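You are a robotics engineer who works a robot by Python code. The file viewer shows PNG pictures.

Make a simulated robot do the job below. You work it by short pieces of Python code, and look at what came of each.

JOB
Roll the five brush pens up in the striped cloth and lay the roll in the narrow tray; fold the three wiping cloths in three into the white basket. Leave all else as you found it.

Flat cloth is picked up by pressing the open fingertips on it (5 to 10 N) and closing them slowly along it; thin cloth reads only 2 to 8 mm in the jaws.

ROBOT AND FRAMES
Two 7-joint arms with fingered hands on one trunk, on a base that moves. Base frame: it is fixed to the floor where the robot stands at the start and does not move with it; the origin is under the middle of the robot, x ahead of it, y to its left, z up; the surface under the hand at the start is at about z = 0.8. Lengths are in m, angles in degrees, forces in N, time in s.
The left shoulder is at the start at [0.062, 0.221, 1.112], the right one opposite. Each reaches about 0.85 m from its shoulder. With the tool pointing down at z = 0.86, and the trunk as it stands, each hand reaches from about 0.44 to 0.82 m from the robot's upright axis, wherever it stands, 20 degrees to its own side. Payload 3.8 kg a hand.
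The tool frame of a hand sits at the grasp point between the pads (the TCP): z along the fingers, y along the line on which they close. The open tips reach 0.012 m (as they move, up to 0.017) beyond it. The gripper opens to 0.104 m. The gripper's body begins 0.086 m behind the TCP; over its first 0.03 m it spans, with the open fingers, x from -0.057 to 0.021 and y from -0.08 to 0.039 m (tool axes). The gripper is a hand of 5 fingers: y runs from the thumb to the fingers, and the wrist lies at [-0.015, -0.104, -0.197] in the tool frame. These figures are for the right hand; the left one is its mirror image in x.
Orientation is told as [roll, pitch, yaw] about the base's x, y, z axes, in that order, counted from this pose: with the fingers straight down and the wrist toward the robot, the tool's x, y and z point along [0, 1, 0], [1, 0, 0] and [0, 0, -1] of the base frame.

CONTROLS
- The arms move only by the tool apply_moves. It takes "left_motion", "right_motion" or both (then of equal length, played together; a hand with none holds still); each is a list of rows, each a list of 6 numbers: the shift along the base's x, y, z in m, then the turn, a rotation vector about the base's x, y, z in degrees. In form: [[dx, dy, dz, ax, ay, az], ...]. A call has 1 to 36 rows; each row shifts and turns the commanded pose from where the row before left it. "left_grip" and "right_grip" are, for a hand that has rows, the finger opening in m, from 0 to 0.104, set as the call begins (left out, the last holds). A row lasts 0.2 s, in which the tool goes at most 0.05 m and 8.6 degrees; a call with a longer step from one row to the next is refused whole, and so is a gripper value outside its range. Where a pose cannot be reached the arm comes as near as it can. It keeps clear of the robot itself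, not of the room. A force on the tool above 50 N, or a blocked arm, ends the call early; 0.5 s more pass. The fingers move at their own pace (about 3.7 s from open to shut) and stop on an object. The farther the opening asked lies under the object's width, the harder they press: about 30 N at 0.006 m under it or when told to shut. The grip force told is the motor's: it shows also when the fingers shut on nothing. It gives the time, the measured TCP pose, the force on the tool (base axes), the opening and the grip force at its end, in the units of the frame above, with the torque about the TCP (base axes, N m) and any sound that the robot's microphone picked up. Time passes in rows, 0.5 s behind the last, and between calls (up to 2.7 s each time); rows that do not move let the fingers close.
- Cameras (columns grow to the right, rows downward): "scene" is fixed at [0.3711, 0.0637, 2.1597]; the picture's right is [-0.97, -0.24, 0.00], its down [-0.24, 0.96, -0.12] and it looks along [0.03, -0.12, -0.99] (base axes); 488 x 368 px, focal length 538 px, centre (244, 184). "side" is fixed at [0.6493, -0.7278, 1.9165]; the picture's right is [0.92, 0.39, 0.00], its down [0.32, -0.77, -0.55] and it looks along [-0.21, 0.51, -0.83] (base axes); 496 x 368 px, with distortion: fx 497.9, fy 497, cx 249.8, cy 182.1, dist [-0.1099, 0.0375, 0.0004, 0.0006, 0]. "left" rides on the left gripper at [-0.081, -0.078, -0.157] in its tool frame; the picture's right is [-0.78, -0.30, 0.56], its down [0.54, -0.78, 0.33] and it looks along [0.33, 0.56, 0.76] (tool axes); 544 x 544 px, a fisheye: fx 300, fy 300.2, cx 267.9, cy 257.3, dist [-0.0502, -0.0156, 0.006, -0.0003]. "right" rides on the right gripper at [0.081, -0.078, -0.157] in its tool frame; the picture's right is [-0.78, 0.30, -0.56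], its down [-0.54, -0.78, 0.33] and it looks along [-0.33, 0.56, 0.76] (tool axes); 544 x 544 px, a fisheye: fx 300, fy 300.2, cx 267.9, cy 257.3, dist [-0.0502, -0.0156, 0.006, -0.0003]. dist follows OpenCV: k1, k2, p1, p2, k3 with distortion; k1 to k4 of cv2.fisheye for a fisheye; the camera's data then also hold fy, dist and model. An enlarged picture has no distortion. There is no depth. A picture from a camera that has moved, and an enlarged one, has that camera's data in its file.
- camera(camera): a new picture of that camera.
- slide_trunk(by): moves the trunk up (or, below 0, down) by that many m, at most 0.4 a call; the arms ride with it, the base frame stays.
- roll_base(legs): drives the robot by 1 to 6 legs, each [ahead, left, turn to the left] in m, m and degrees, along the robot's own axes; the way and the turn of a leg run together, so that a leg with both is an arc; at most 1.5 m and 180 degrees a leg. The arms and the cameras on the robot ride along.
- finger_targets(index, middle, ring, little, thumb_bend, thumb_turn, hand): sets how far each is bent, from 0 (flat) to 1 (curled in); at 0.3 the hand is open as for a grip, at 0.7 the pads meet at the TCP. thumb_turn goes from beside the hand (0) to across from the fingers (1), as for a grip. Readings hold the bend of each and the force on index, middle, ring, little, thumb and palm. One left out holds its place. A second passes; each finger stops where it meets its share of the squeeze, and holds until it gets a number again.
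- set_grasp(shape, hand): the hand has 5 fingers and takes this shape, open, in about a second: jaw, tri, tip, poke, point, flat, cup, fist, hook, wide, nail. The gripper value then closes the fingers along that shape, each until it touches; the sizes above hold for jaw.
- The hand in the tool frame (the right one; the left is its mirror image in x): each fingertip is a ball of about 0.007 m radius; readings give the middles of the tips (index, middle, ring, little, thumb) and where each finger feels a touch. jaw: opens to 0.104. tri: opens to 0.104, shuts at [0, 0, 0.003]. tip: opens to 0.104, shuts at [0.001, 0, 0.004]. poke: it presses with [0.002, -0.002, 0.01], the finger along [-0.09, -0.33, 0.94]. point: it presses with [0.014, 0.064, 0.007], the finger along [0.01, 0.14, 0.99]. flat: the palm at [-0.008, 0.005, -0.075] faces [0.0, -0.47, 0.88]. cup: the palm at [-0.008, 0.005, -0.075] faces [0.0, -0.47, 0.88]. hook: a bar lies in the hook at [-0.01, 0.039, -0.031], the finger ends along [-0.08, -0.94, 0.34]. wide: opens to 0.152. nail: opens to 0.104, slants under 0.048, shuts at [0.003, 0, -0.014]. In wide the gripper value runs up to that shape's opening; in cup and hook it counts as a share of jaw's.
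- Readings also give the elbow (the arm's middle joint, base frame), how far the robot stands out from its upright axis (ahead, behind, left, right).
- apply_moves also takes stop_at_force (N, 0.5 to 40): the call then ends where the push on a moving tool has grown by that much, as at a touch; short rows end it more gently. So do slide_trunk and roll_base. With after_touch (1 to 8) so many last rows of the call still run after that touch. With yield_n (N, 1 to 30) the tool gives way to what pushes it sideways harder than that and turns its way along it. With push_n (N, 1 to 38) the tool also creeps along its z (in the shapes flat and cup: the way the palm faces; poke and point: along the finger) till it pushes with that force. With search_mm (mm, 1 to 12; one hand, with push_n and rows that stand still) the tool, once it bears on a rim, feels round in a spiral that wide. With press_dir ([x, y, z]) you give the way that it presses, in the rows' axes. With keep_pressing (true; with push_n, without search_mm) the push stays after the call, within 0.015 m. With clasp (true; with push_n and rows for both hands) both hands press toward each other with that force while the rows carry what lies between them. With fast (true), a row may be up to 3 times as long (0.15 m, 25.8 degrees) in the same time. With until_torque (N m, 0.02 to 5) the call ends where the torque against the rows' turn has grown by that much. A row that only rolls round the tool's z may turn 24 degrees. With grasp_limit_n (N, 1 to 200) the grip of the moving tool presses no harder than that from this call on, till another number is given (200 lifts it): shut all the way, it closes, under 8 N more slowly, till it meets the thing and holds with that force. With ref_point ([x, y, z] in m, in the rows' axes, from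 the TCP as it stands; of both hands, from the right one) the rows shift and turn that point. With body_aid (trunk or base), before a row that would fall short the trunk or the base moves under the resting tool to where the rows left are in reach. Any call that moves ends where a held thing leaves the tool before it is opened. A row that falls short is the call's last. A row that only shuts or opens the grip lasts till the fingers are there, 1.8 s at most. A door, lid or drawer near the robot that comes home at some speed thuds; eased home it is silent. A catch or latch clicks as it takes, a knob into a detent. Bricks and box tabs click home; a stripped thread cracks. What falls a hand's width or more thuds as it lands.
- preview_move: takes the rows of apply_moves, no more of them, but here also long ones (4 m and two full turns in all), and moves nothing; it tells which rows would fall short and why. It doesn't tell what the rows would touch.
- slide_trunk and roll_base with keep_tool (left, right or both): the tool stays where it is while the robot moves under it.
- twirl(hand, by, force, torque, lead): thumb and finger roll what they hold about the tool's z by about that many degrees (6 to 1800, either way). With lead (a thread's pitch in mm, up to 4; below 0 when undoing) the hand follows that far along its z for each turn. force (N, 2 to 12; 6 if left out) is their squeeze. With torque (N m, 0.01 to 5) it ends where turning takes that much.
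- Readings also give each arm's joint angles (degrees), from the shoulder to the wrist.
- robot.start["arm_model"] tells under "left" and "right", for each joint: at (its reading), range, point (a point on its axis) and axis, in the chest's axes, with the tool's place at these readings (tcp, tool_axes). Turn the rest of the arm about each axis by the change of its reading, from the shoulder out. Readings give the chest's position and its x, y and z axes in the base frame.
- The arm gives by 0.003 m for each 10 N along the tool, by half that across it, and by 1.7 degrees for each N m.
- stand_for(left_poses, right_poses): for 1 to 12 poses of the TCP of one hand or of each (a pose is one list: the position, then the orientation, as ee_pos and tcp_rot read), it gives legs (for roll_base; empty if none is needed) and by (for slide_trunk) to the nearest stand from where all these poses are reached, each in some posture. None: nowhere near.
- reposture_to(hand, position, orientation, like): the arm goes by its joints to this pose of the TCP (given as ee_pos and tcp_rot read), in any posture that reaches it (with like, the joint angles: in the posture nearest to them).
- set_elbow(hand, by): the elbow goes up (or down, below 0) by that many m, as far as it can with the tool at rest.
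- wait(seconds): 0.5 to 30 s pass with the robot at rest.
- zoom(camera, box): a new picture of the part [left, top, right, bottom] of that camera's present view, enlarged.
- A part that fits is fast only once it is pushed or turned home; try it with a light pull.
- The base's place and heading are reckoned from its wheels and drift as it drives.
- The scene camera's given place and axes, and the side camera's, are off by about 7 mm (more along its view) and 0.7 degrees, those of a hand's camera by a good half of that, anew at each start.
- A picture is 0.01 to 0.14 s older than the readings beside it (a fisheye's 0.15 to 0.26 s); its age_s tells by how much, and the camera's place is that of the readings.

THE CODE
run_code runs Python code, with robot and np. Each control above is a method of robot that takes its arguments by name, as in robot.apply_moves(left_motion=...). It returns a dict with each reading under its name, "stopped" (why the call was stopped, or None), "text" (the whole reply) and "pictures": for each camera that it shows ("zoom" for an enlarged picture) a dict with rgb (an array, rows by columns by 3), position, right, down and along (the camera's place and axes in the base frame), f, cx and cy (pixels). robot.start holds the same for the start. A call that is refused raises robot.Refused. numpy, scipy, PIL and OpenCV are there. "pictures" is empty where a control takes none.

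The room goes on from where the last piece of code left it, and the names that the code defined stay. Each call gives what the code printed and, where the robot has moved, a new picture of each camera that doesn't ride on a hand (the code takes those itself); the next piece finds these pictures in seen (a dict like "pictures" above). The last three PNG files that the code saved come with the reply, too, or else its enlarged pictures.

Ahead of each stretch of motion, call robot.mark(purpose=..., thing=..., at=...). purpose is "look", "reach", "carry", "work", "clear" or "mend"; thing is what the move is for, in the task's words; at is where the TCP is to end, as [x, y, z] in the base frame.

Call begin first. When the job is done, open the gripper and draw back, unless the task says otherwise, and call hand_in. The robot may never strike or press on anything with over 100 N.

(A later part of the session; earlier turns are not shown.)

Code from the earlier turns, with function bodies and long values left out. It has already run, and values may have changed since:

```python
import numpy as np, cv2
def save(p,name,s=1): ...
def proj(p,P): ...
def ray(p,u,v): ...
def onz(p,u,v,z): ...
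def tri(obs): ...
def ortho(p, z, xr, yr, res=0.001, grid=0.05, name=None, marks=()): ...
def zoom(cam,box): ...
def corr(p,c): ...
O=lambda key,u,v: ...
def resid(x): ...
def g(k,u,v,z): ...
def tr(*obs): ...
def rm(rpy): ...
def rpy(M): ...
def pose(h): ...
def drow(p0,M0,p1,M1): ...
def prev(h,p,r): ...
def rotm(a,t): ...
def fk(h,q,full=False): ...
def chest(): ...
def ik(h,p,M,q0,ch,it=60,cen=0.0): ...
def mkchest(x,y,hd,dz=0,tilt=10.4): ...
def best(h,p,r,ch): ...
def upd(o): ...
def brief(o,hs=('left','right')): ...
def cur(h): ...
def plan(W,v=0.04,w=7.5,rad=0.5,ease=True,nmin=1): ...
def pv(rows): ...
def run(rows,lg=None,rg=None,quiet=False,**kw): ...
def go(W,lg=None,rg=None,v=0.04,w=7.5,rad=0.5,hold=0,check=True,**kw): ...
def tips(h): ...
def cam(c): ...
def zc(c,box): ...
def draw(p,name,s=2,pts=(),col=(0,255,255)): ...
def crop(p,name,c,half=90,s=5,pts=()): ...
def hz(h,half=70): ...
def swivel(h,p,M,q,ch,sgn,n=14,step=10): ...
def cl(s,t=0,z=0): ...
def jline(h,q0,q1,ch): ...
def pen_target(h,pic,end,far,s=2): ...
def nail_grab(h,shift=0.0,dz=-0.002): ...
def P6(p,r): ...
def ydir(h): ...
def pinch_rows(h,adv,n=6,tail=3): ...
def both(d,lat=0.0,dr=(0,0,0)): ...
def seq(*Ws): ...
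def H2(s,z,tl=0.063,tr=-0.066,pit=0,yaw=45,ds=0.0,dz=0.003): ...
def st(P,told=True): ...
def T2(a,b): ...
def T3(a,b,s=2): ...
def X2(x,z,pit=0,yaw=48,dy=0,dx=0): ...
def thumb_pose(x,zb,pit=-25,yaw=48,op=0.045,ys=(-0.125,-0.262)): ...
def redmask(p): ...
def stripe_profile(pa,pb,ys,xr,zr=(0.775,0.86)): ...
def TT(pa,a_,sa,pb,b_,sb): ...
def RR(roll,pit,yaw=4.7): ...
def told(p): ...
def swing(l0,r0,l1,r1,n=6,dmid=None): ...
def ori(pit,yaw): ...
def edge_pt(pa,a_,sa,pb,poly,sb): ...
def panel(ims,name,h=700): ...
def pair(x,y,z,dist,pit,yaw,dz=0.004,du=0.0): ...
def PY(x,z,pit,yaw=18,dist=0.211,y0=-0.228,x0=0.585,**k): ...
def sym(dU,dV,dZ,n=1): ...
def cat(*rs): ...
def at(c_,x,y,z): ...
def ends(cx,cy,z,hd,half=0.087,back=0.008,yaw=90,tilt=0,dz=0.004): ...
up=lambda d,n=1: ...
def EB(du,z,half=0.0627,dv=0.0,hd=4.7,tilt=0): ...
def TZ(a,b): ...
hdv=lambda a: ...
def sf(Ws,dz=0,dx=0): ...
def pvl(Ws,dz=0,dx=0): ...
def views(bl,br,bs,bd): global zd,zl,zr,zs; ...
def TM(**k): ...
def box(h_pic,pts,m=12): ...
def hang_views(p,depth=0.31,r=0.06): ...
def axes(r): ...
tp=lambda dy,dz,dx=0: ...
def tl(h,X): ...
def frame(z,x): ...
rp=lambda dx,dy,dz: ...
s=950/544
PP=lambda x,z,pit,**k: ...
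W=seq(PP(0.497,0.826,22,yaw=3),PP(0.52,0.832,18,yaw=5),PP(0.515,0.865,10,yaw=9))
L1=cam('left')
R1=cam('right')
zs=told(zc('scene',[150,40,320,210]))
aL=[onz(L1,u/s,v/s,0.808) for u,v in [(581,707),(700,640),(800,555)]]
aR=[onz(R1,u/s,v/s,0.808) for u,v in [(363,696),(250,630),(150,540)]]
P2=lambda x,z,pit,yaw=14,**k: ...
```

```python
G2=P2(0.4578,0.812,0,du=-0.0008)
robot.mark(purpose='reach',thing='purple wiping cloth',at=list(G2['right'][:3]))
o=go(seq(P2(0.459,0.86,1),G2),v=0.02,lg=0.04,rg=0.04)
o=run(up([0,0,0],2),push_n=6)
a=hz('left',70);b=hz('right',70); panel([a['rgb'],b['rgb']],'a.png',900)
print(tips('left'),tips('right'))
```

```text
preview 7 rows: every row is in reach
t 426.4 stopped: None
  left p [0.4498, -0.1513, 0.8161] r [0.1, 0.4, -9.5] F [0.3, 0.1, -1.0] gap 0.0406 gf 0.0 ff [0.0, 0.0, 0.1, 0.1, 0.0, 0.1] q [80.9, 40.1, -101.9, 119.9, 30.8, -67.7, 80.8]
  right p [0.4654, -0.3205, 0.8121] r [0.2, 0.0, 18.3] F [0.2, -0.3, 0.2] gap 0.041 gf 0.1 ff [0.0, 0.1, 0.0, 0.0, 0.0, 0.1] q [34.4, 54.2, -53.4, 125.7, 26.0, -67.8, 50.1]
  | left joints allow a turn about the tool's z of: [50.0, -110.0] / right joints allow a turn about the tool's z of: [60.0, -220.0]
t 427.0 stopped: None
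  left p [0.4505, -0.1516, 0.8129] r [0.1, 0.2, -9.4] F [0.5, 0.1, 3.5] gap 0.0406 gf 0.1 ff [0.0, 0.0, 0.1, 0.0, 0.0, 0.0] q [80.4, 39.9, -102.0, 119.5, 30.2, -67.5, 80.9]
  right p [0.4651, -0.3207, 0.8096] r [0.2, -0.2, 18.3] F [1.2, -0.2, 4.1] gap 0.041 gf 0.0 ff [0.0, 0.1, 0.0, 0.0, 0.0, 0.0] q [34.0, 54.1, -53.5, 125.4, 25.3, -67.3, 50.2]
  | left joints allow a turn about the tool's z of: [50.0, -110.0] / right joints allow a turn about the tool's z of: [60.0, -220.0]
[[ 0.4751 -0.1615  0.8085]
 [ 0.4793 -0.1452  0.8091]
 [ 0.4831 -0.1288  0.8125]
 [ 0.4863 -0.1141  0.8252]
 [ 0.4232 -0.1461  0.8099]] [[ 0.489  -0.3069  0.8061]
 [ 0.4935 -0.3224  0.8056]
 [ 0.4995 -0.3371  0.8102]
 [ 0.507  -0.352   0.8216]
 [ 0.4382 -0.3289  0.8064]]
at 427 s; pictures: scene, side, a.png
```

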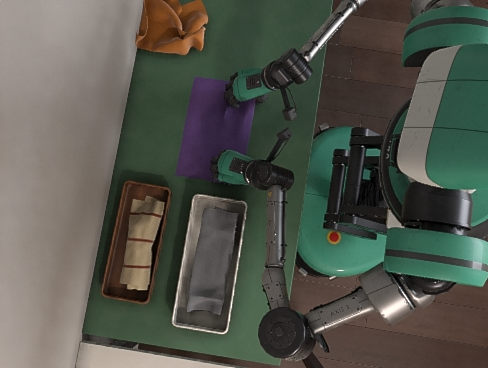

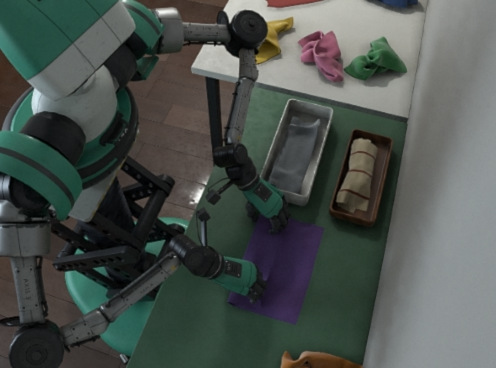

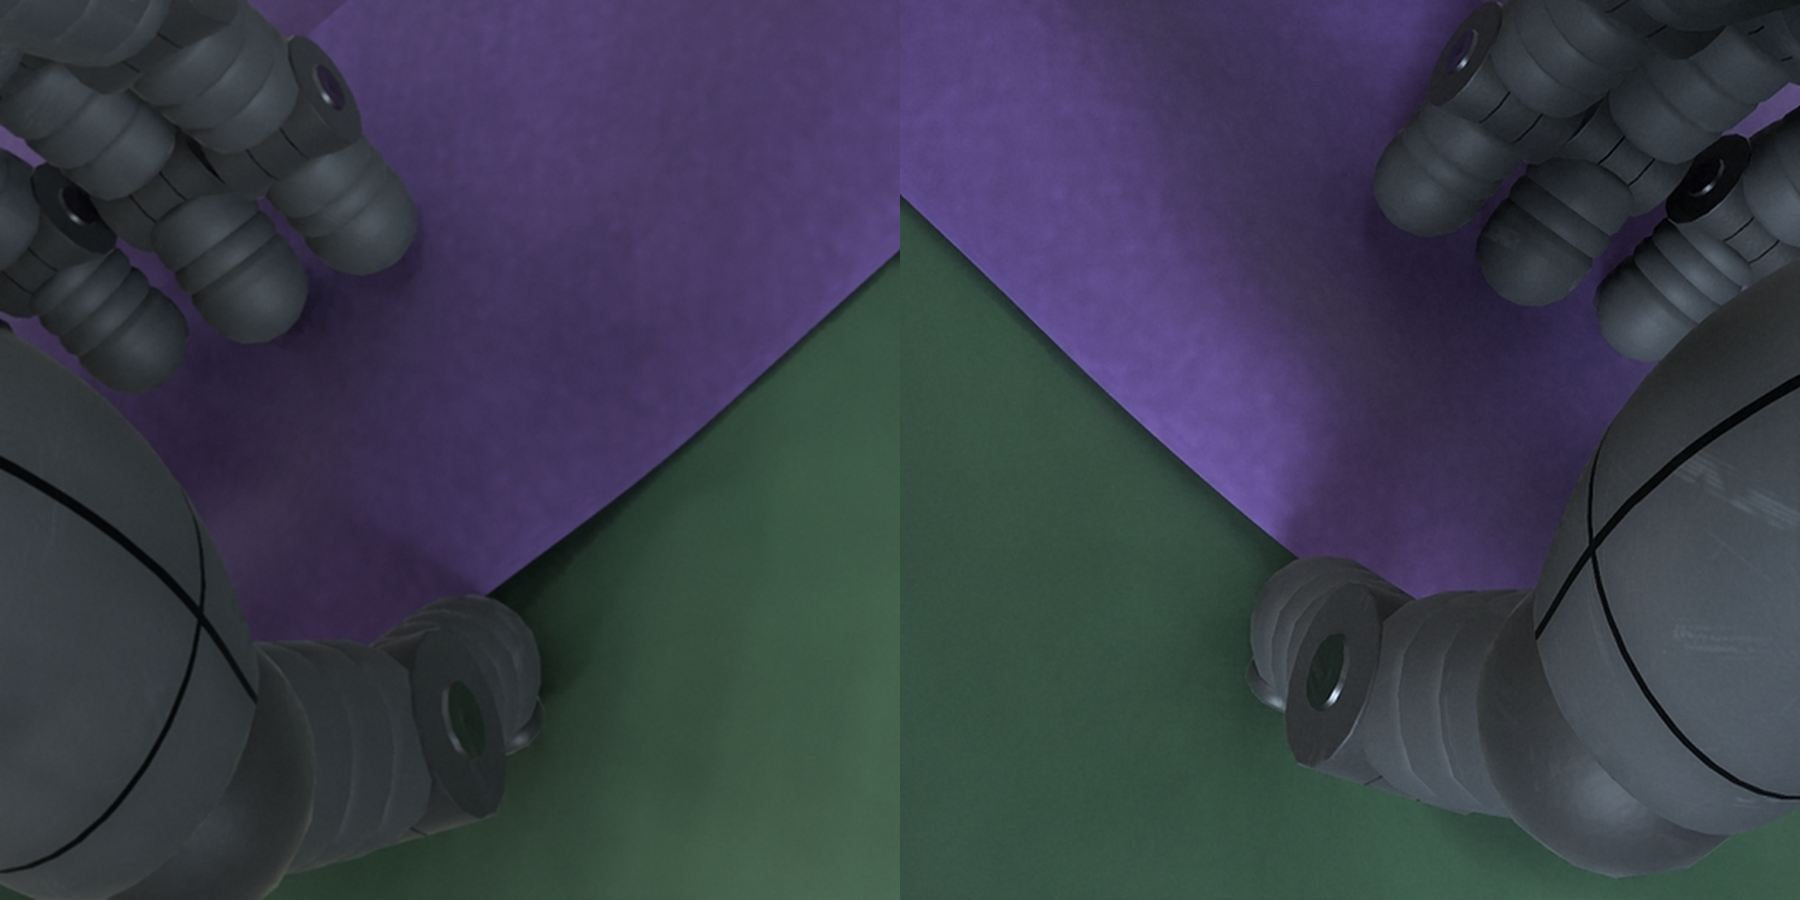

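```python
o=run({h:pinch_rows(h,0.008,6,3) for h in ('left','right')},lg=0.0,rg=0.0,push_n=6,grasp_limit_n=15)
a=hz('left',70);b=hz('right',70); panel([a['rgb'],b['rgb']],'a.png',900)
```

```text
t 429.5 stopped: None
  left p [0.459, -0.1539, 0.8137] r [0.0, -0.1, -9.5] F [1.9, -1.5, 6.5] gap 0.0 gf 7.7 ff [0.0, 0.0, 0.0, 0.0, 0.0, 0.0] q [80.4, 39.1, -101.4, 117.8, 30.6, -66.7, 80.3]
  right p [0.4728, -0.3171, 0.8106] r [0.3, -0.3, 18.4] F [1.0, 2.2, 6.5] gap 0.0 gf 11.4 ff [0.0, 0.1, 0.1, 0.1, 0.0, 0.0] q [35.0, 52.8, -53.4, 123.9, 26.0, -67.4, 49.2]
  | left joints allow a turn about the tool's z of: [50.0, -110.0] / right joints allow a turn about the tool's z of: [60.0, -220.0]
at 430 s; pictures: scene, side, a.png
```

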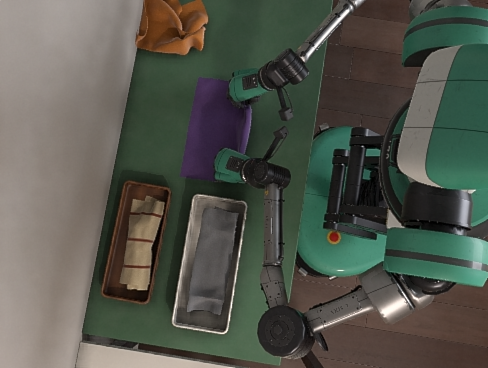

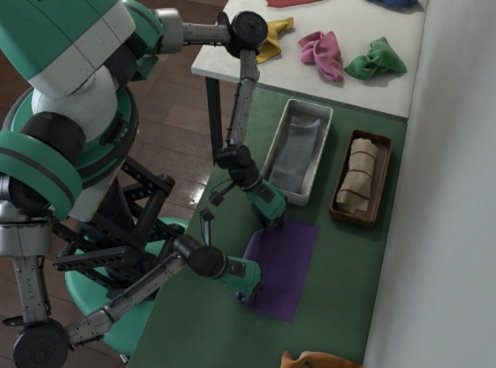

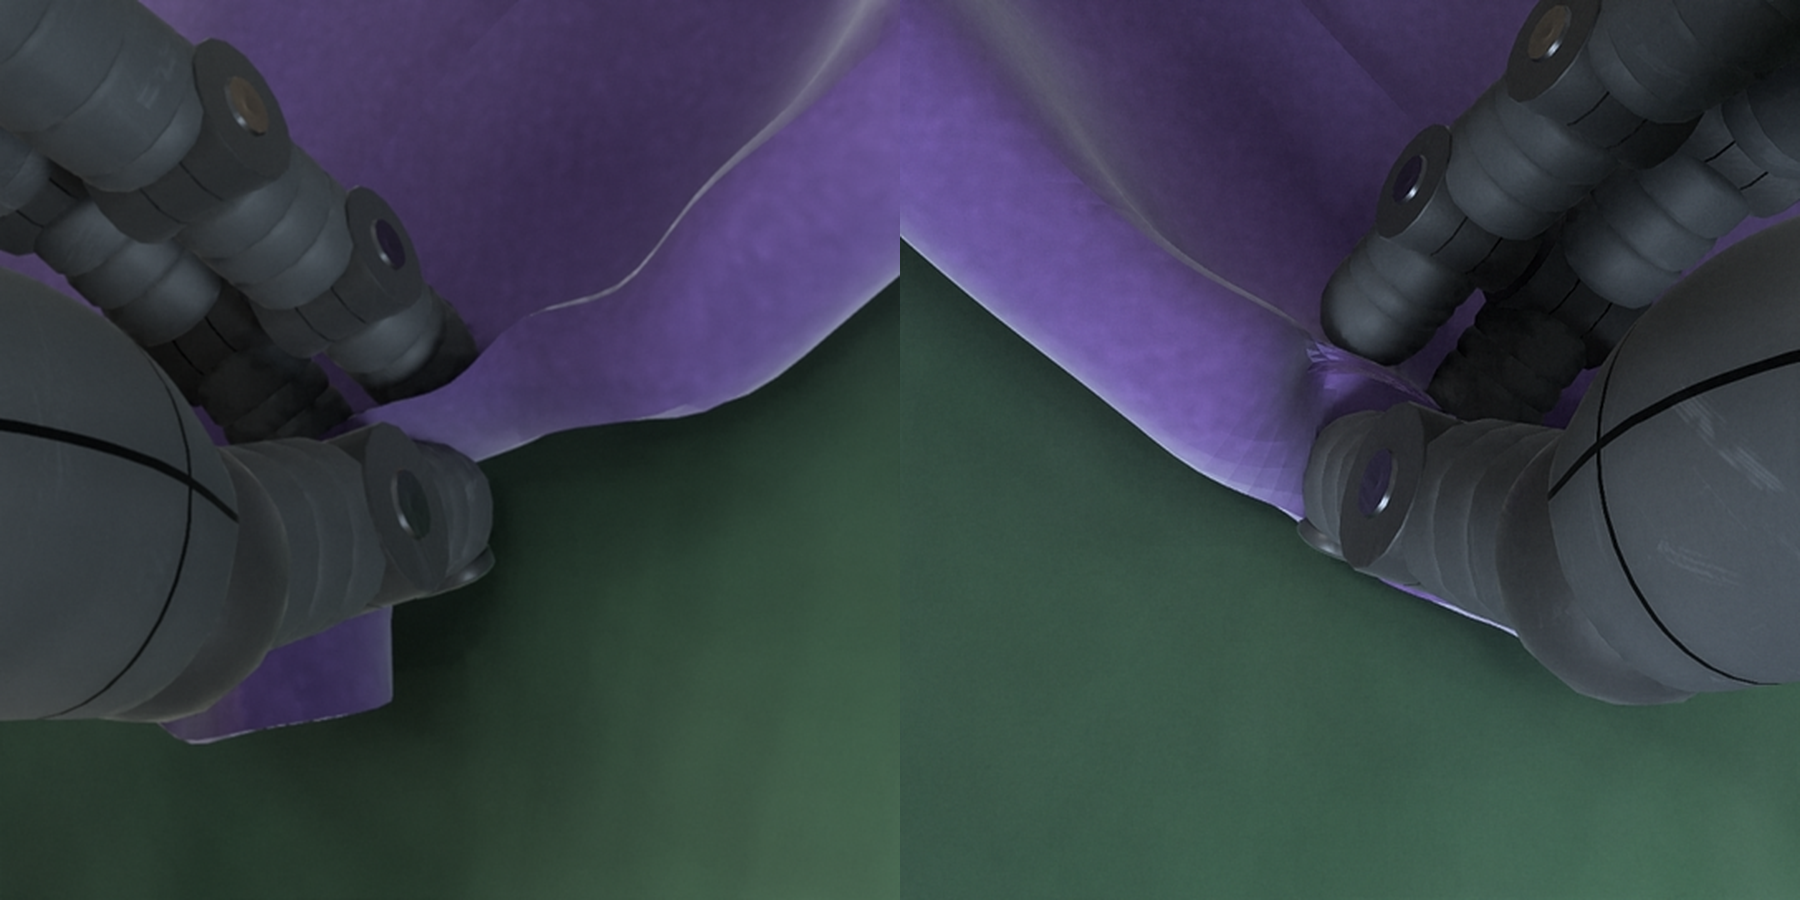

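```python
D2=np.linalg.norm((cur('left')-cur('right'))[:2]); print(D2)
P2=lambda x,z,pit,yaw=14,**k:PY(x,z,pit,yaw=yaw,dist=D2+0.002,y0=-0.2257,x0=0.585,**k)
robot.mark(purpose='work',thing='purple wiping cloth',at=list(P2(0.58,0.826,25)['right'][:3]))
o=run(up([0,0,0.003],2))
o=go(seq(P2(0.474,0.845,5,yaw=13),P2(0.497,0.864,16,yaw=11)),v=0.014,w=5)
L1=cam('left');R1=cam('right')
panel([L1['rgb'],R1['rgb']],'a.png',950)
zs=told(zc('scene',[150,40,320,210])); im=ortho(zs,0.806,(0.36,0.66),(-0.42,-0.04),res=0.0004,name='b.png')
```

```text
0.16378241663866117
t 430.8 stopped: None
  left p [0.4577, -0.1527, 0.8165] r [0.0, 0.3, -9.4] F [0.6, -1.1, 0.4] gap 0.0 gf 14.9 ff [0.0, 0.0, 0.1, 0.0, 0.0, 0.1] q [80.7, 39.4, -101.1, 118.3, 31.5, -67.2, 79.8]
  right p [0.4724, -0.3176, 0.813] r [0.3, 0.0, 18.4] F [0.1, 1.0, 0.3] gap 0.0 gf 15.1 ff [0.0, 0.1, 0.0, 0.1, 0.0, 0.0] q [35.2, 52.9, -53.2, 124.3, 26.5, -68.1, 49.1]
  | left joints allow a turn about the tool's z of: [50.0, -110.0] / right joints allow a turn about the tool's z of: [60.0, -220.0]
preview 6 rows: every row is in reach
t 432.5 stopped: None
  left p [0.49, -0.1503, 0.868] r [-3.2, 15.7, -7.2] F [0.2, -0.2, -1.2] gap 0.0 gf 15.3 ff [0.0, 0.0, 0.1, 0.0, 0.0, 0.0] q [86.8, 35.0, -92.4, 104.7, 62.4, -71.4, 63.6]
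  right p [0.5038, -0.3159, 0.8639] r [3.3, 15.4, 16.3] F [0.1, 0.2, 0.1] gap 0.0 gf 14.4 ff [0.1, 0.1, 0.0, 0.0, 0.0, 0.1] q [49.3, 43.3, -49.1, 111.0, 48.7, -86.0, 40.5]
  | left joints allow a turn about the tool's z of: [140.0, -130.0] / right joints allow a turn about the tool's z of: [150.0, -180.0]
at 433 s; pictures: scene, side, a.png, b.png
```

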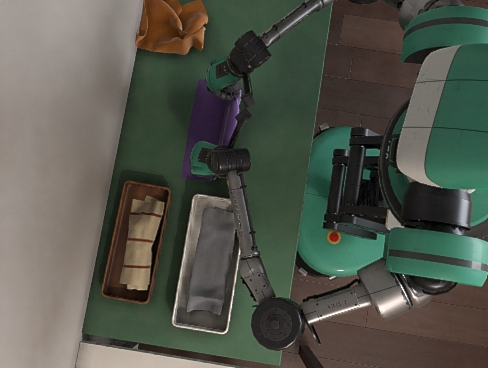

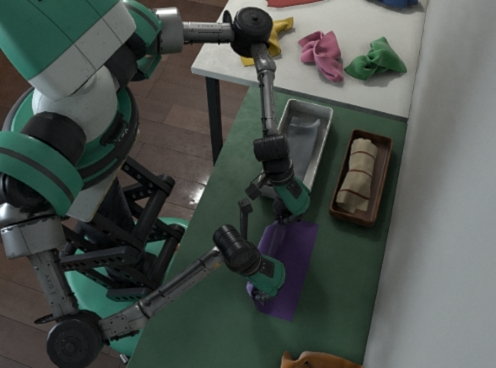

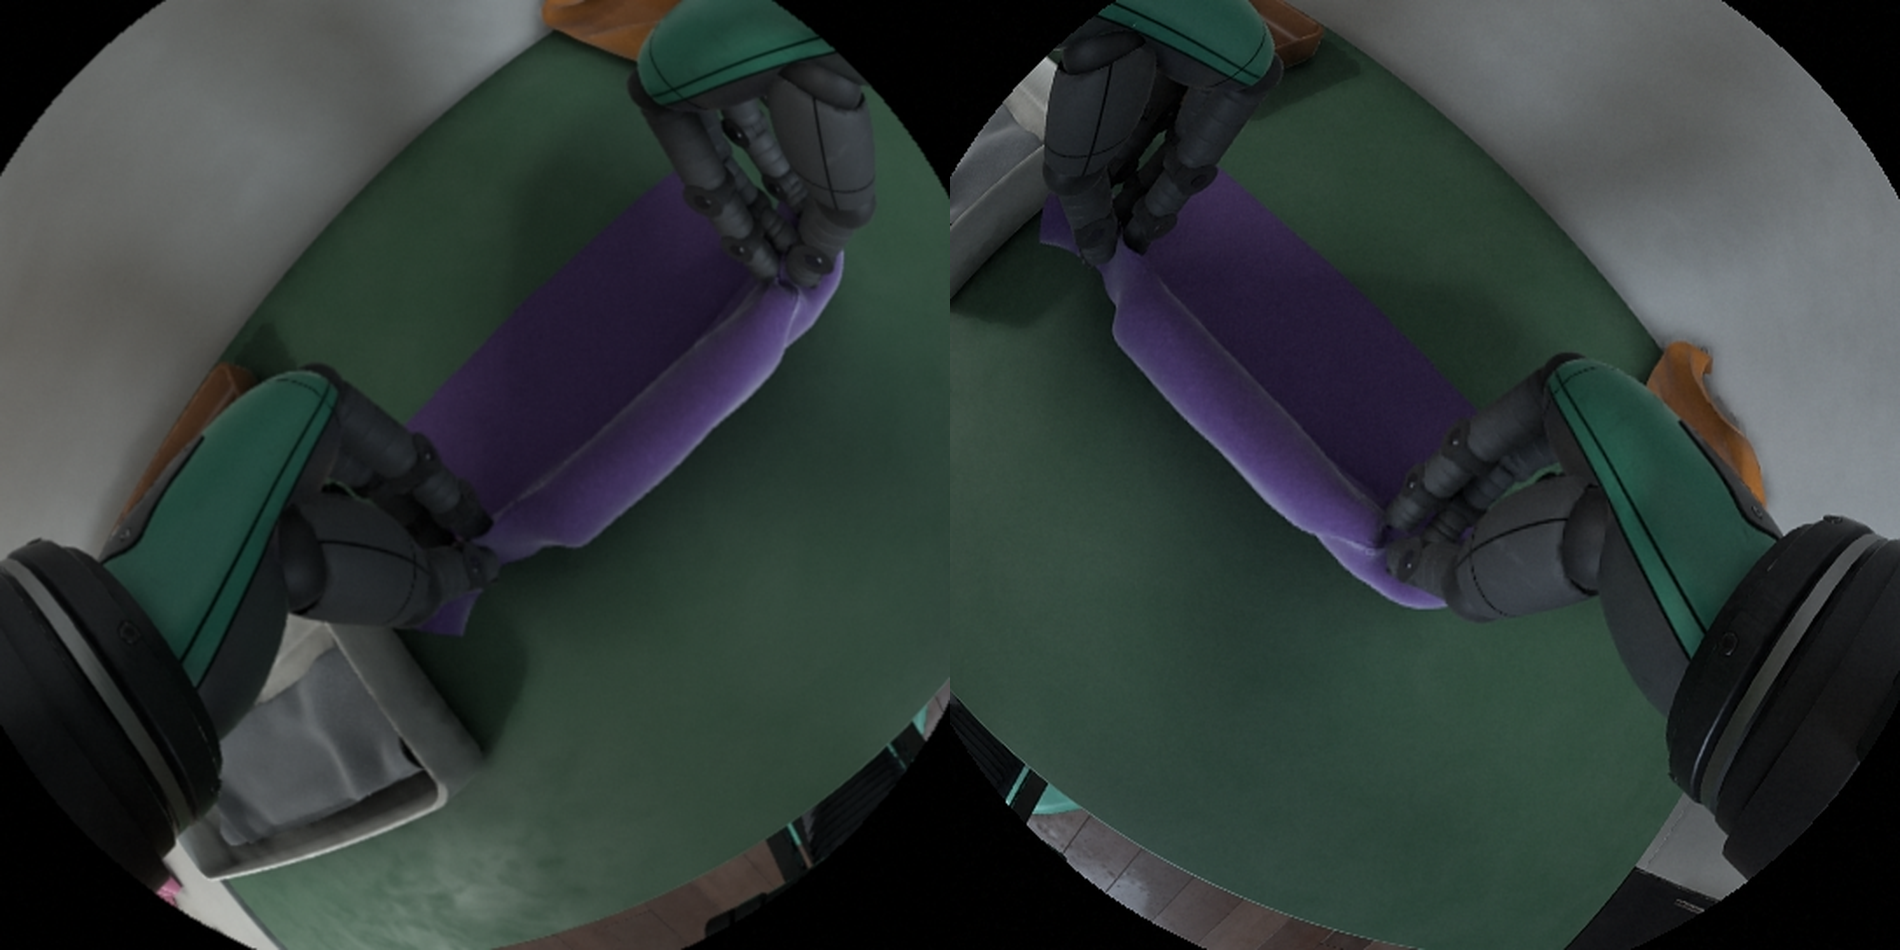

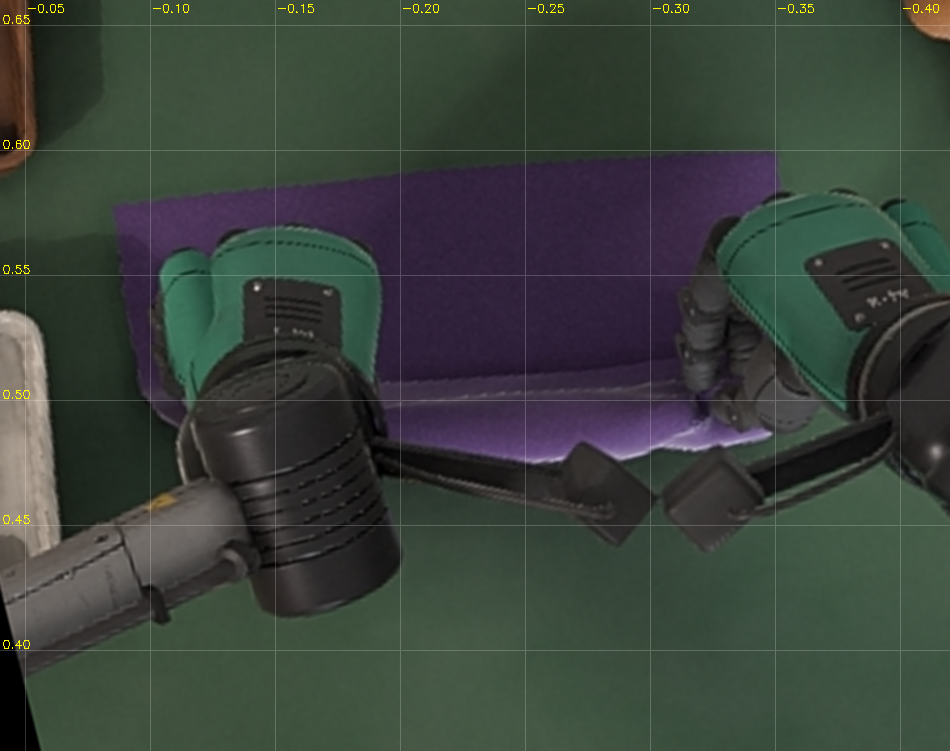

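```python
a=hz('left',75);b=hz('right',75); panel([a['rgb'],b['rgb']],'a.png',950)
a=zoom('left',[400,100,500,200]);b=zoom('right',[35,90,135,190]); panel([a['rgb'],b['rgb']],'b.png',950)
zd=told(zc('side',[235,205,345,330])); draw(zd,'c.png',2)
```

```text
at 433 s; pictures: a.png, b.png, c.png
```

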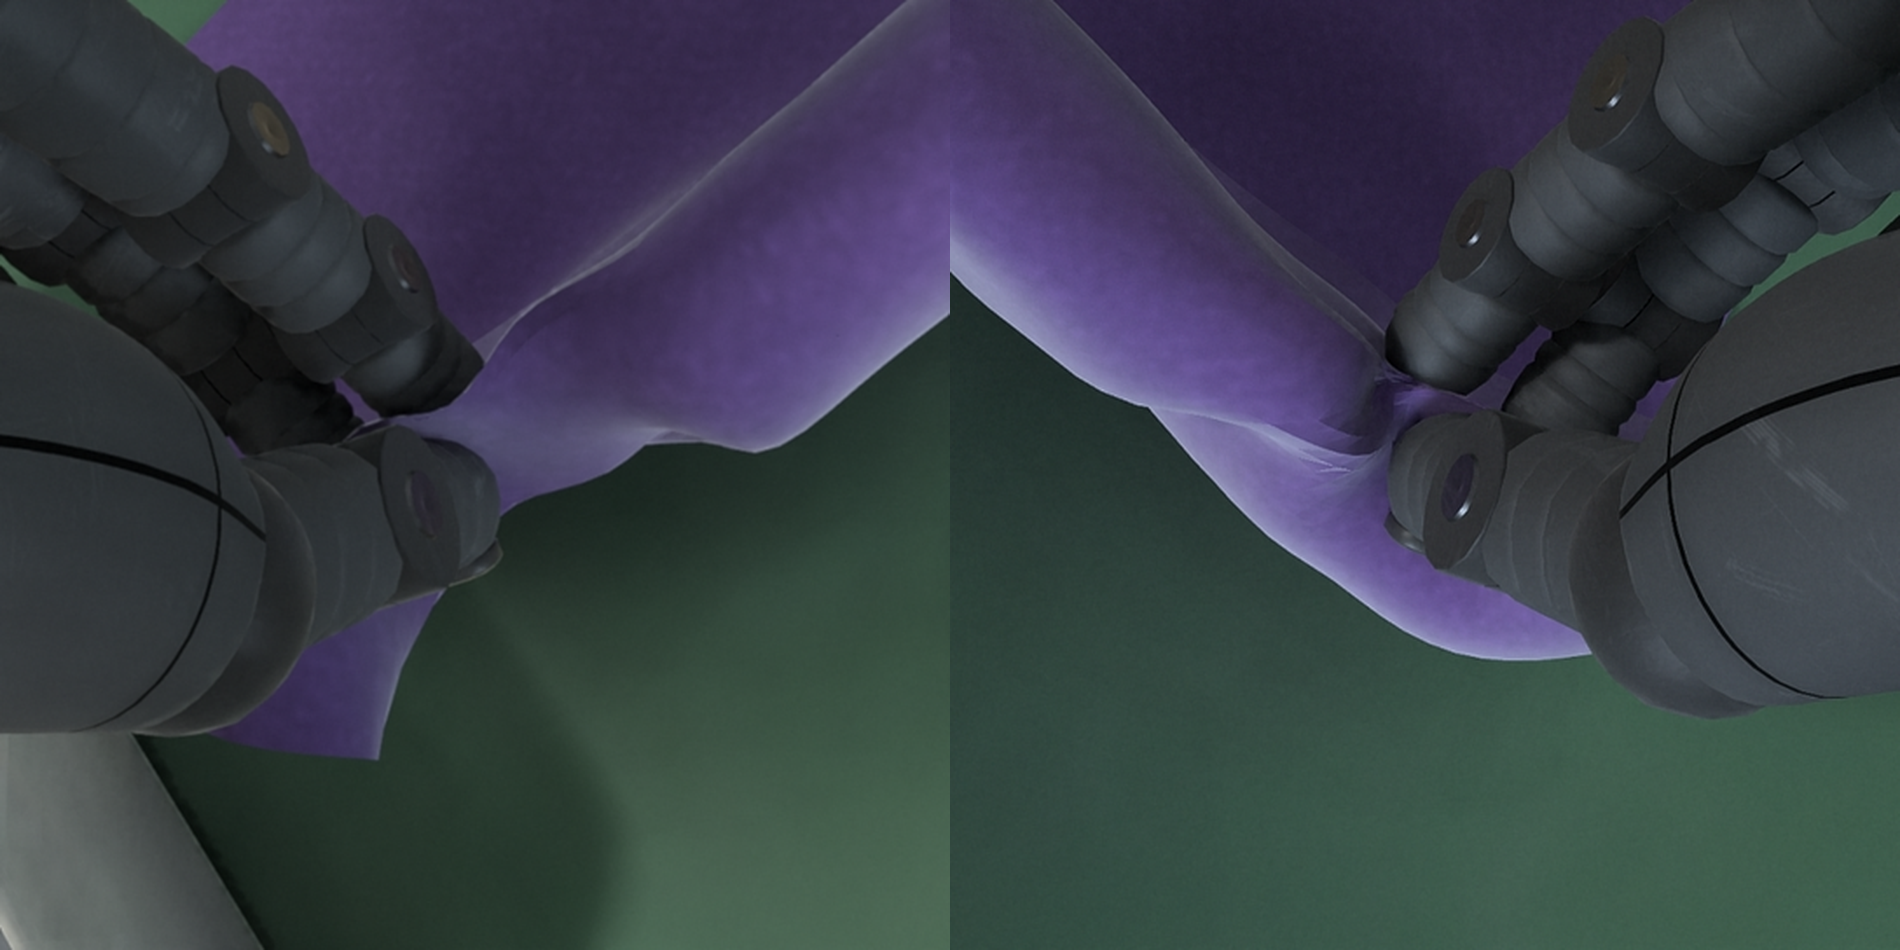

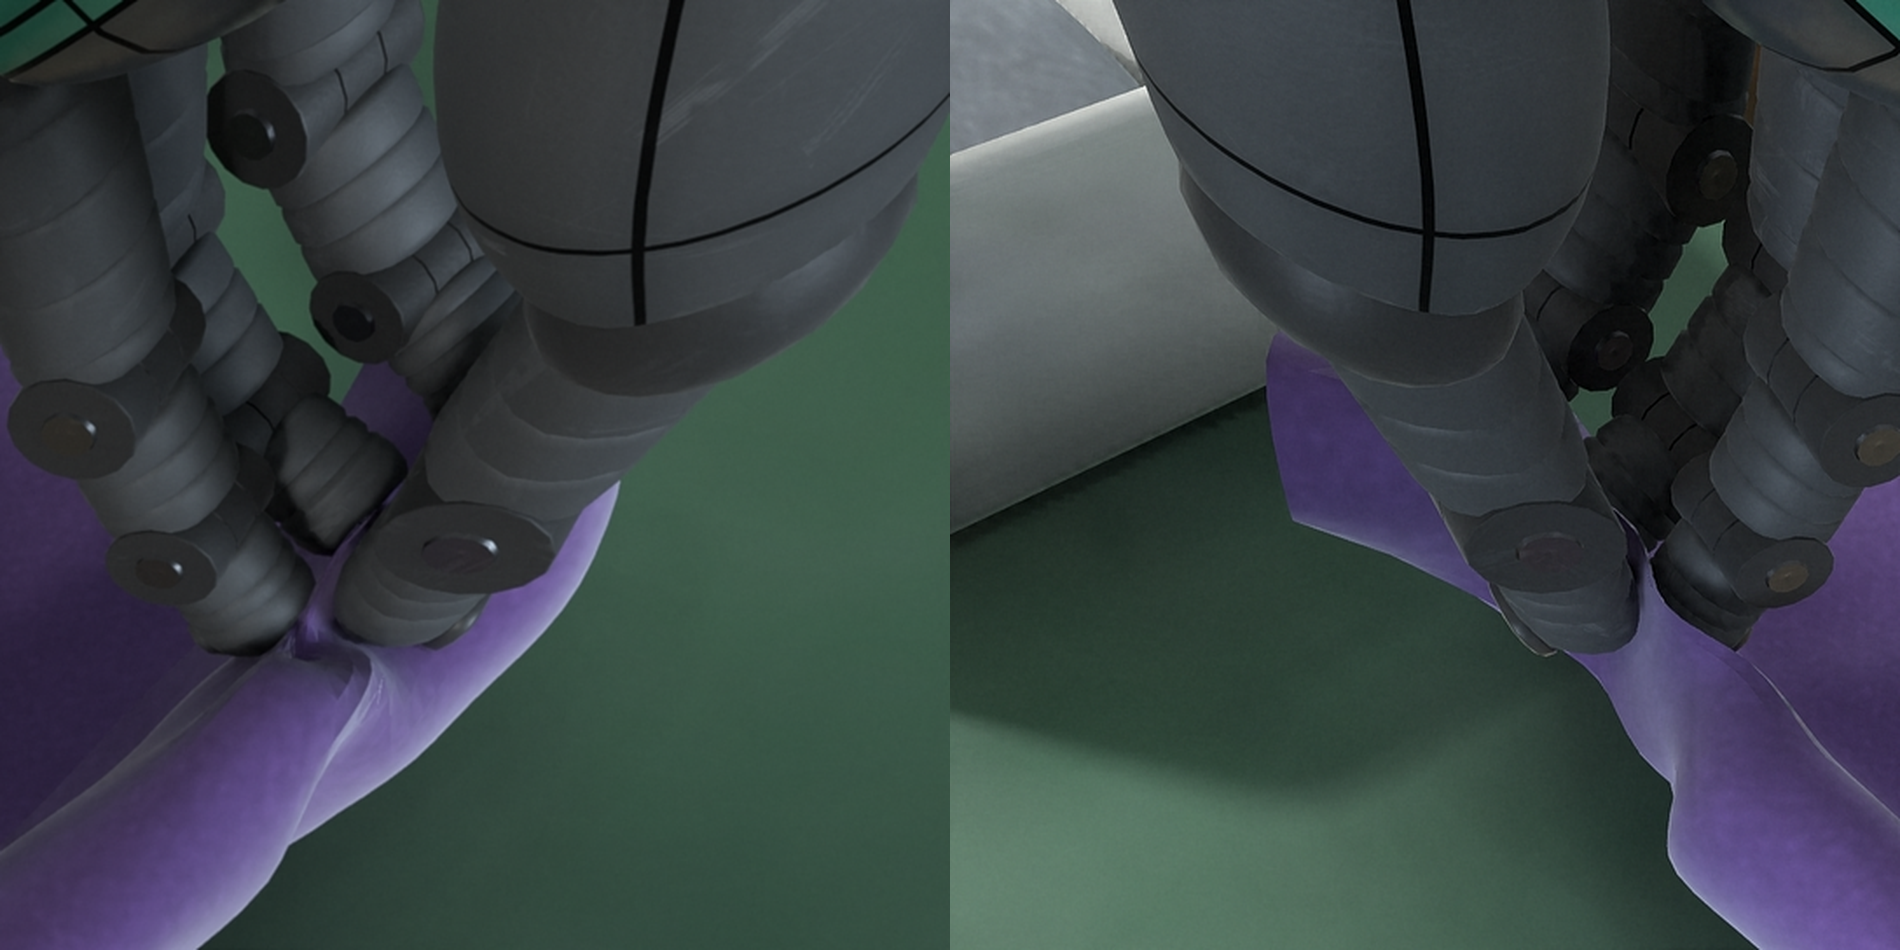

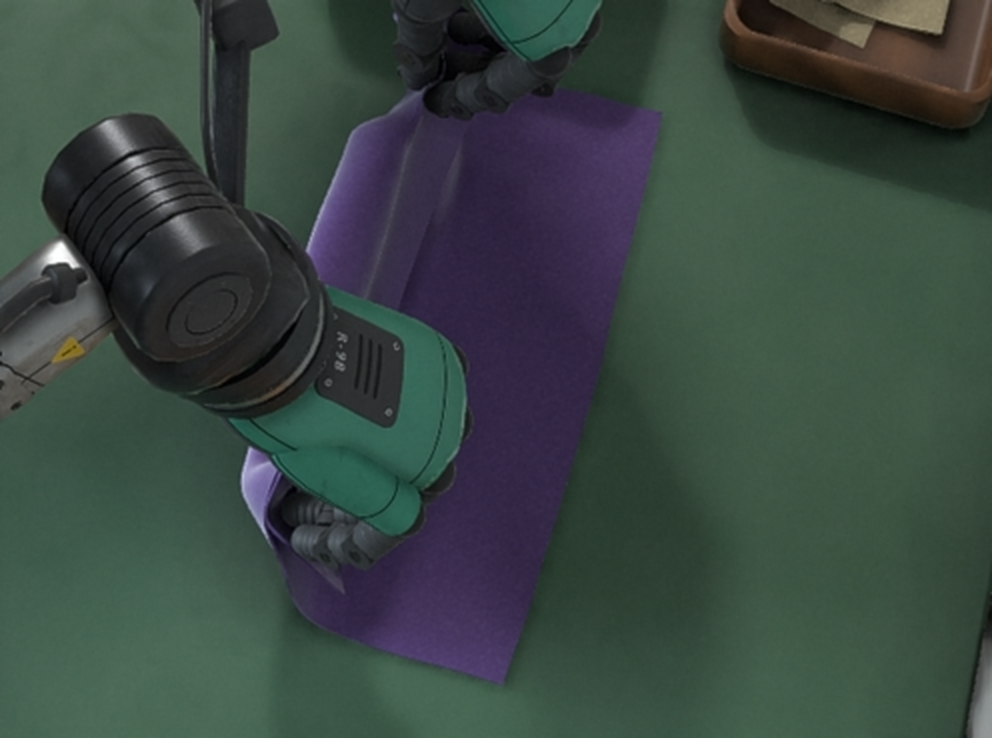

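```python
b=hz('right',75); a=hz('left',75); s9=950/544
for p_ in [(255,160),(340,250),(430,315)]:
    r_=edge_pt(b,p_,s9,zd,[(462,125),(435,210),(400,300),(370,450),(343,590)],2); print('flap edge',r_[0].round(4),round(r_[1],4),r_[2].round())
for p_ in [(120,20),(250,170),(400,330)]:
    r_=edge_pt(b,p_,s9,zd,[(420,130),(400,200),(368,295),(330,450),(300,530)],2); print('crest',r_[0].round(4),round(r_[1],4),r_[2].round())
for p_ in [(5,280),(130,375),(200,407)]:
    r_=edge_pt(b,p_,s9,zd,[(352,130),(325,205),(305,255),(260,440),(245,460)],2); print('apex',r_[0].round(4),round(r_[1],4),r_[2].round())
print(onz(zd,660/2,112/2,0.802),onz(zd,505/2,683/2,0.802))
print('R corner',edge_pt(zd,(343,590),2,zs,[(0,0),(1,1)],1)[0] if False else '')
print('L apex end',TT(a,(378,758),s9,zoom('right',[35,90,135,190]),(342,520),s9))
```

```text
flap edge [ 0.5165 -0.2772  0.8151] 0.0002 [375. 424.]
flap edge [ 0.5194 -0.2955  0.8062] 0.0002 [365. 474.]
flap edge [ 0.5226 -0.3118  0.8059] 0.0002 [358. 513.]
crest [ 0.5006 -0.2525  0.8701] 0.0 [367. 300.]
crest [ 0.503  -0.2733  0.8589] 0.0001 [352. 359.]
crest [ 0.5064 -0.3005  0.8468] 0.0002 [334. 434.]
apex [ 0.4743 -0.2632  0.8759] 0.0002 [296. 293.]
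apex [ 0.4767 -0.2782  0.8723] 0.0001 [286. 332.]
apex [ 0.4782 -0.284   0.8793] 0.0001 [285. 338.]
[ 0.5771 -0.0876  0.802 ] [ 0.6007 -0.3526  0.802 ]
R corner 
L apex end (array([ 0.4687, -0.1178,  0.8483]), 0.003)
at 433 s; pictures: 968_zoom.png, 969_zoom.png, 970_zoom.png
```

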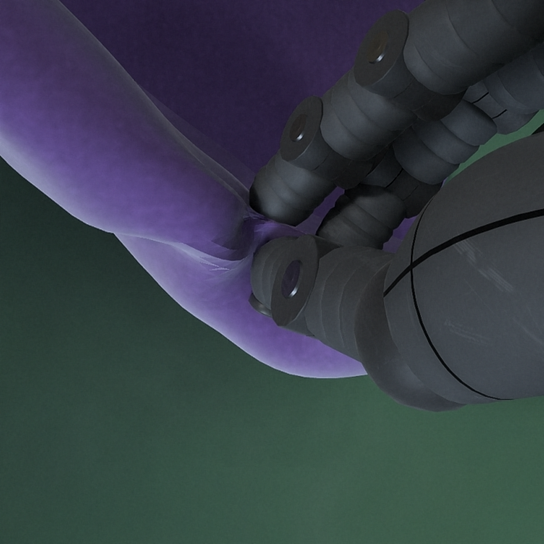

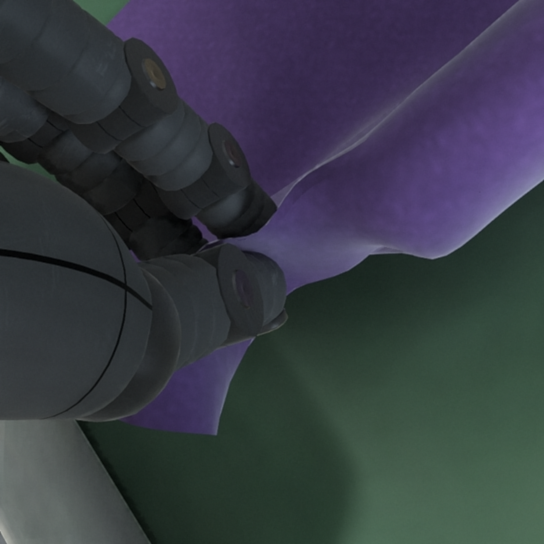

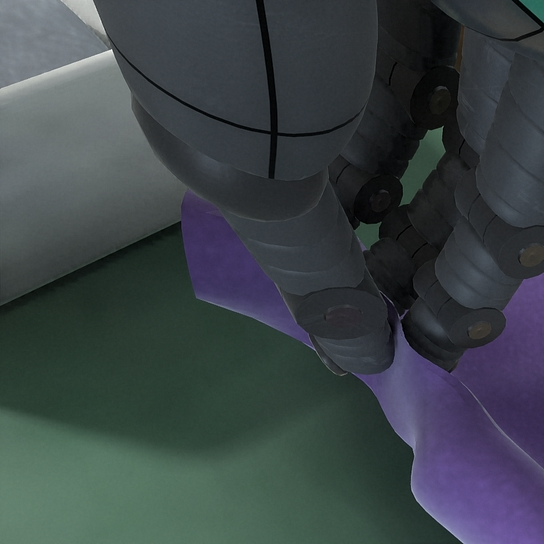

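```python
o=go(seq(P2(0.535,0.864,26,yaw=16),P2(0.560,0.845,34,yaw=17)),v=0.014,w=5,hold=1)
L1=cam('left');R1=cam('right')
panel([L1['rgb'],R1['rgb']],'a.png',950)
zd=told(zc('side',[235,205,345,330])); draw(zd,'c.png',2)
zs=told(zc('scene',[150,40,320,210])); im=ortho(zs,0.806,(0.36,0.66),(-0.42,-0.04),res=0.0004,name='b.png')
```

```text
preview 8 rows: every row is in reach
t 434.3 stopped: None
  left p [0.5536, -0.1448, 0.8479] r [-11.1, 32.2, -15.6] F [0.3, -1.2, -1.3] gap 0.0 gf 15.2 ff [0.0, 0.1, 0.1, 0.1, 0.0, 0.0] q [84.3, 19.6, -87.7, 65.4, 86.0, -74.8, 31.0]
  right p [0.5667, -0.3103, 0.845] r [10.8, 32.8, 24.6] F [0.2, 0.7, 0.2] gap 0.0 gf 14.4 ff [0.0, 0.0, 0.1, 0.0, 0.0, 0.0] q [62.4, 26.0, -50.7, 71.5, 61.1, -92.4, 18.9]
  | left joints allow a turn about the tool's z of: [60.0, -70.0] / right joints allow a turn about the tool's z of: [90.0, -60.0]
at 434 s; pictures: scene, side, a.png, c.png, b.png
```

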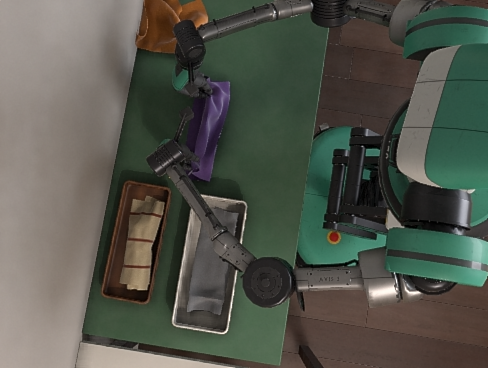

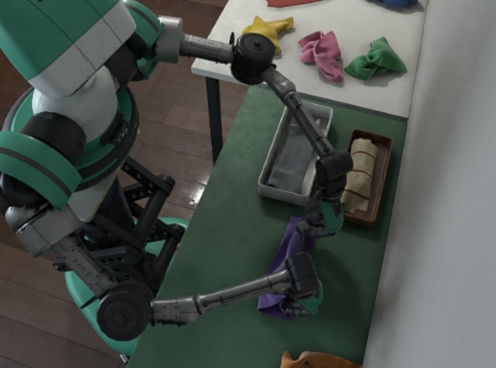

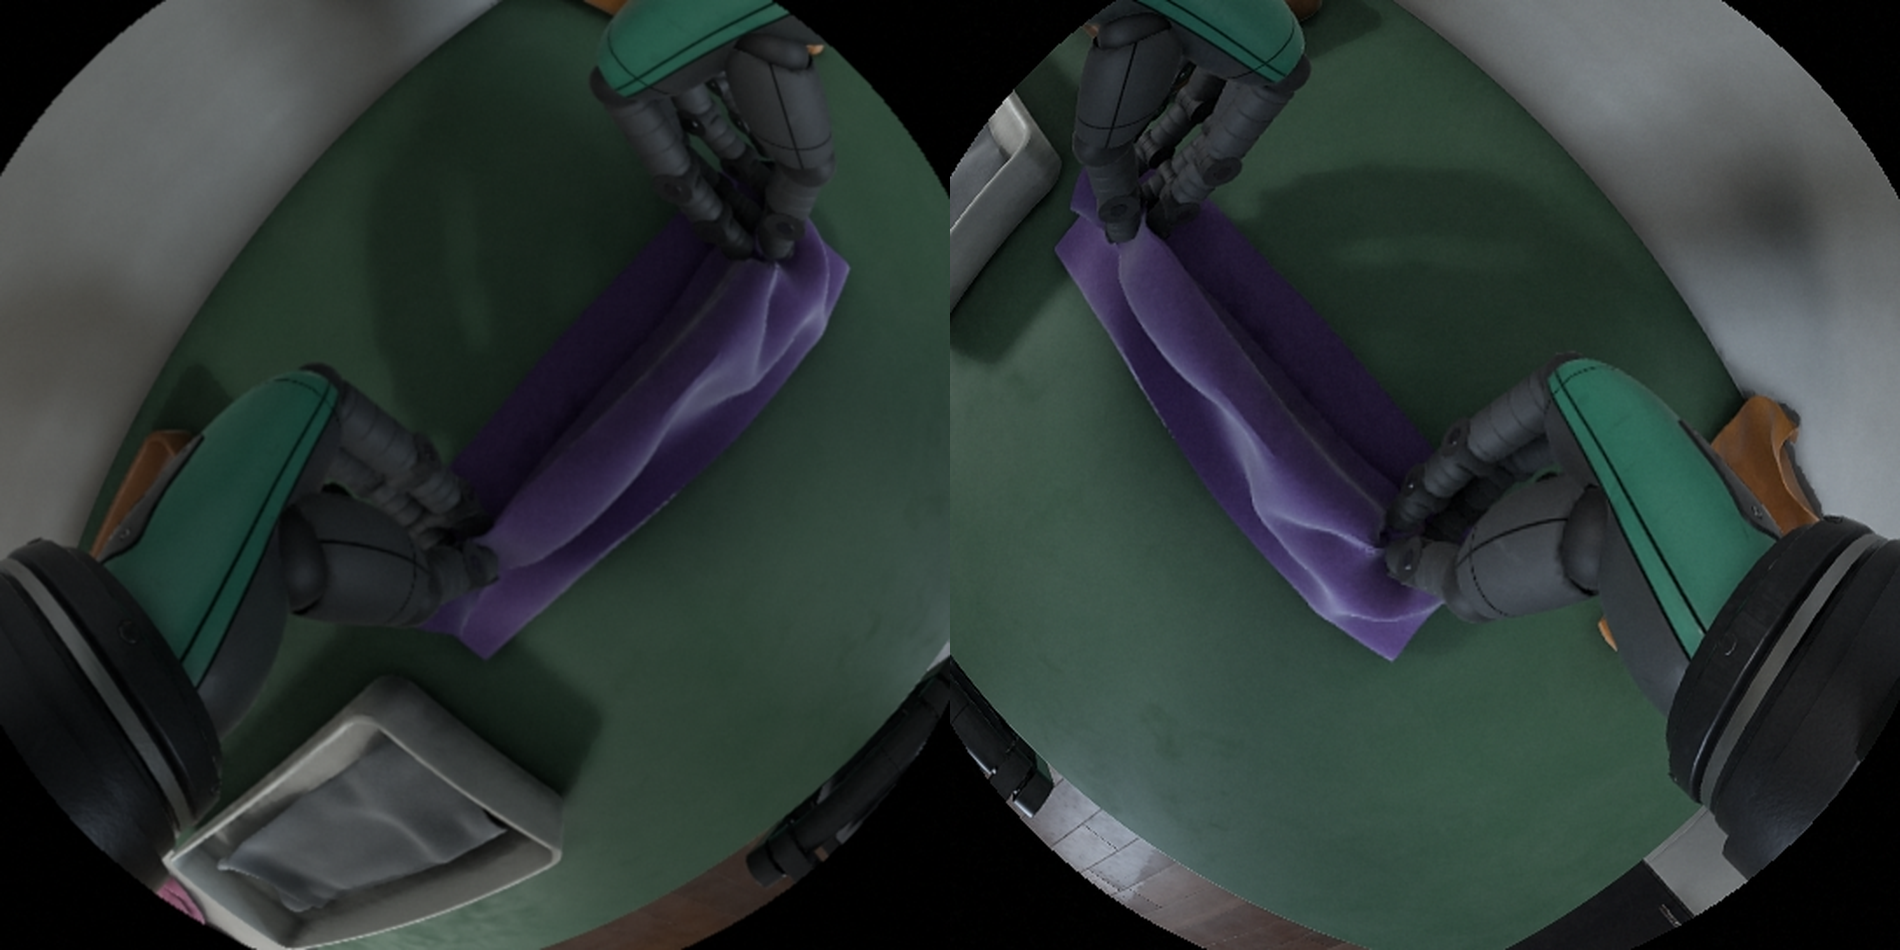

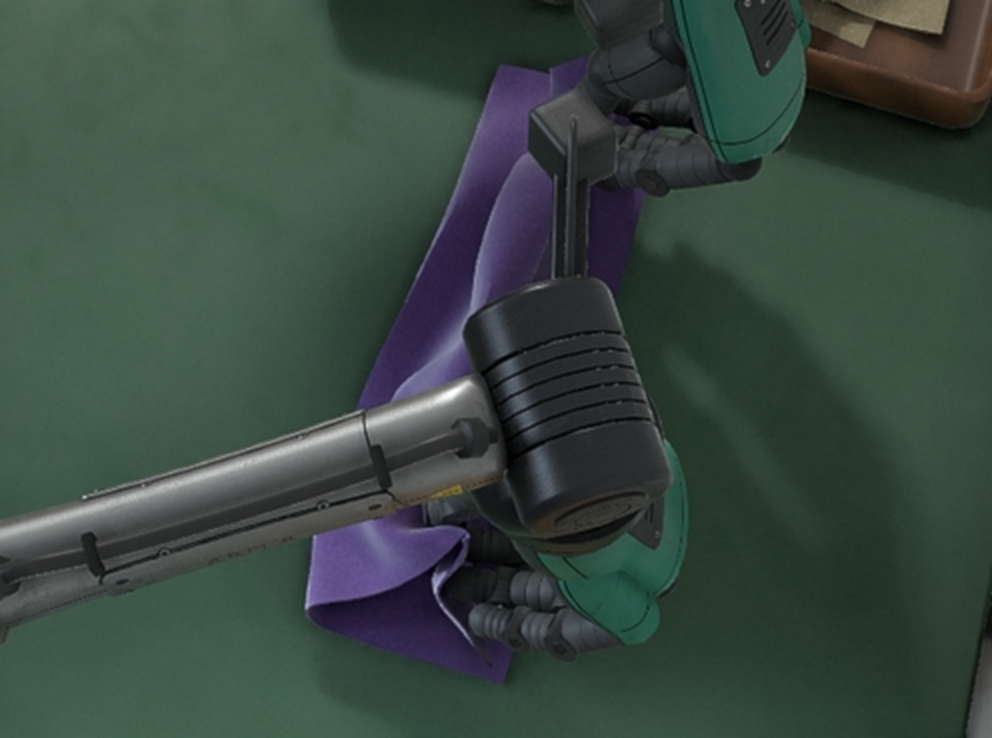

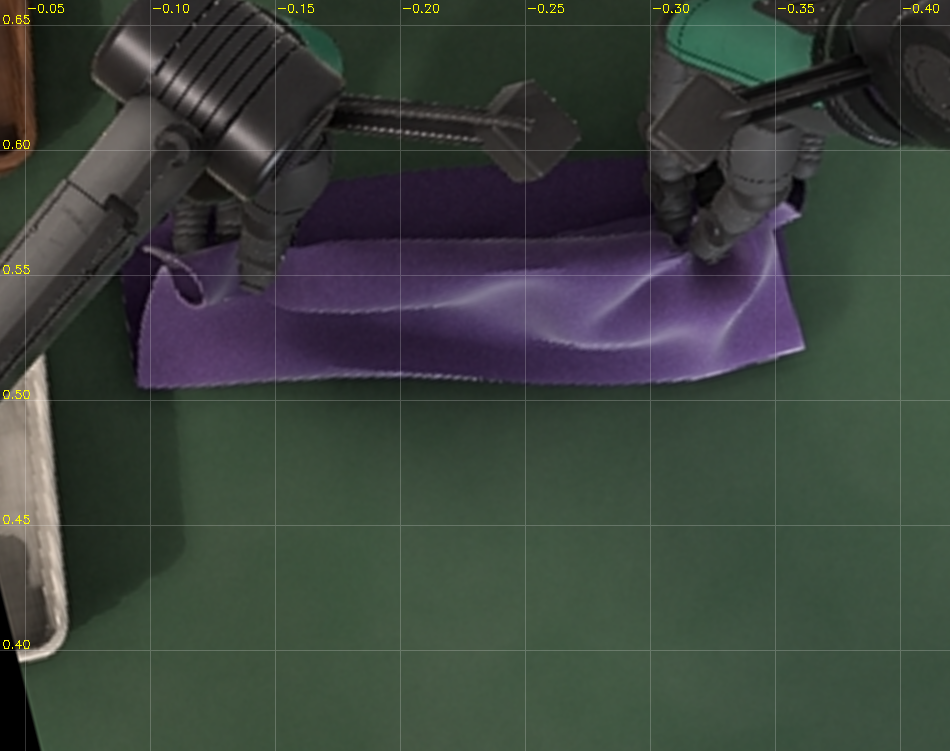

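```python
a=zoom('left',[270,120,470,320]);b=zoom('right',[70,110,270,310]); panel([a['rgb'],b['rgb']],'a.png',950)
zd2=told(zc('side',[255,285,305,330])); draw(zd2,'b.png',2)
```

```text
at 434 s; pictures: a.png, b.png
```

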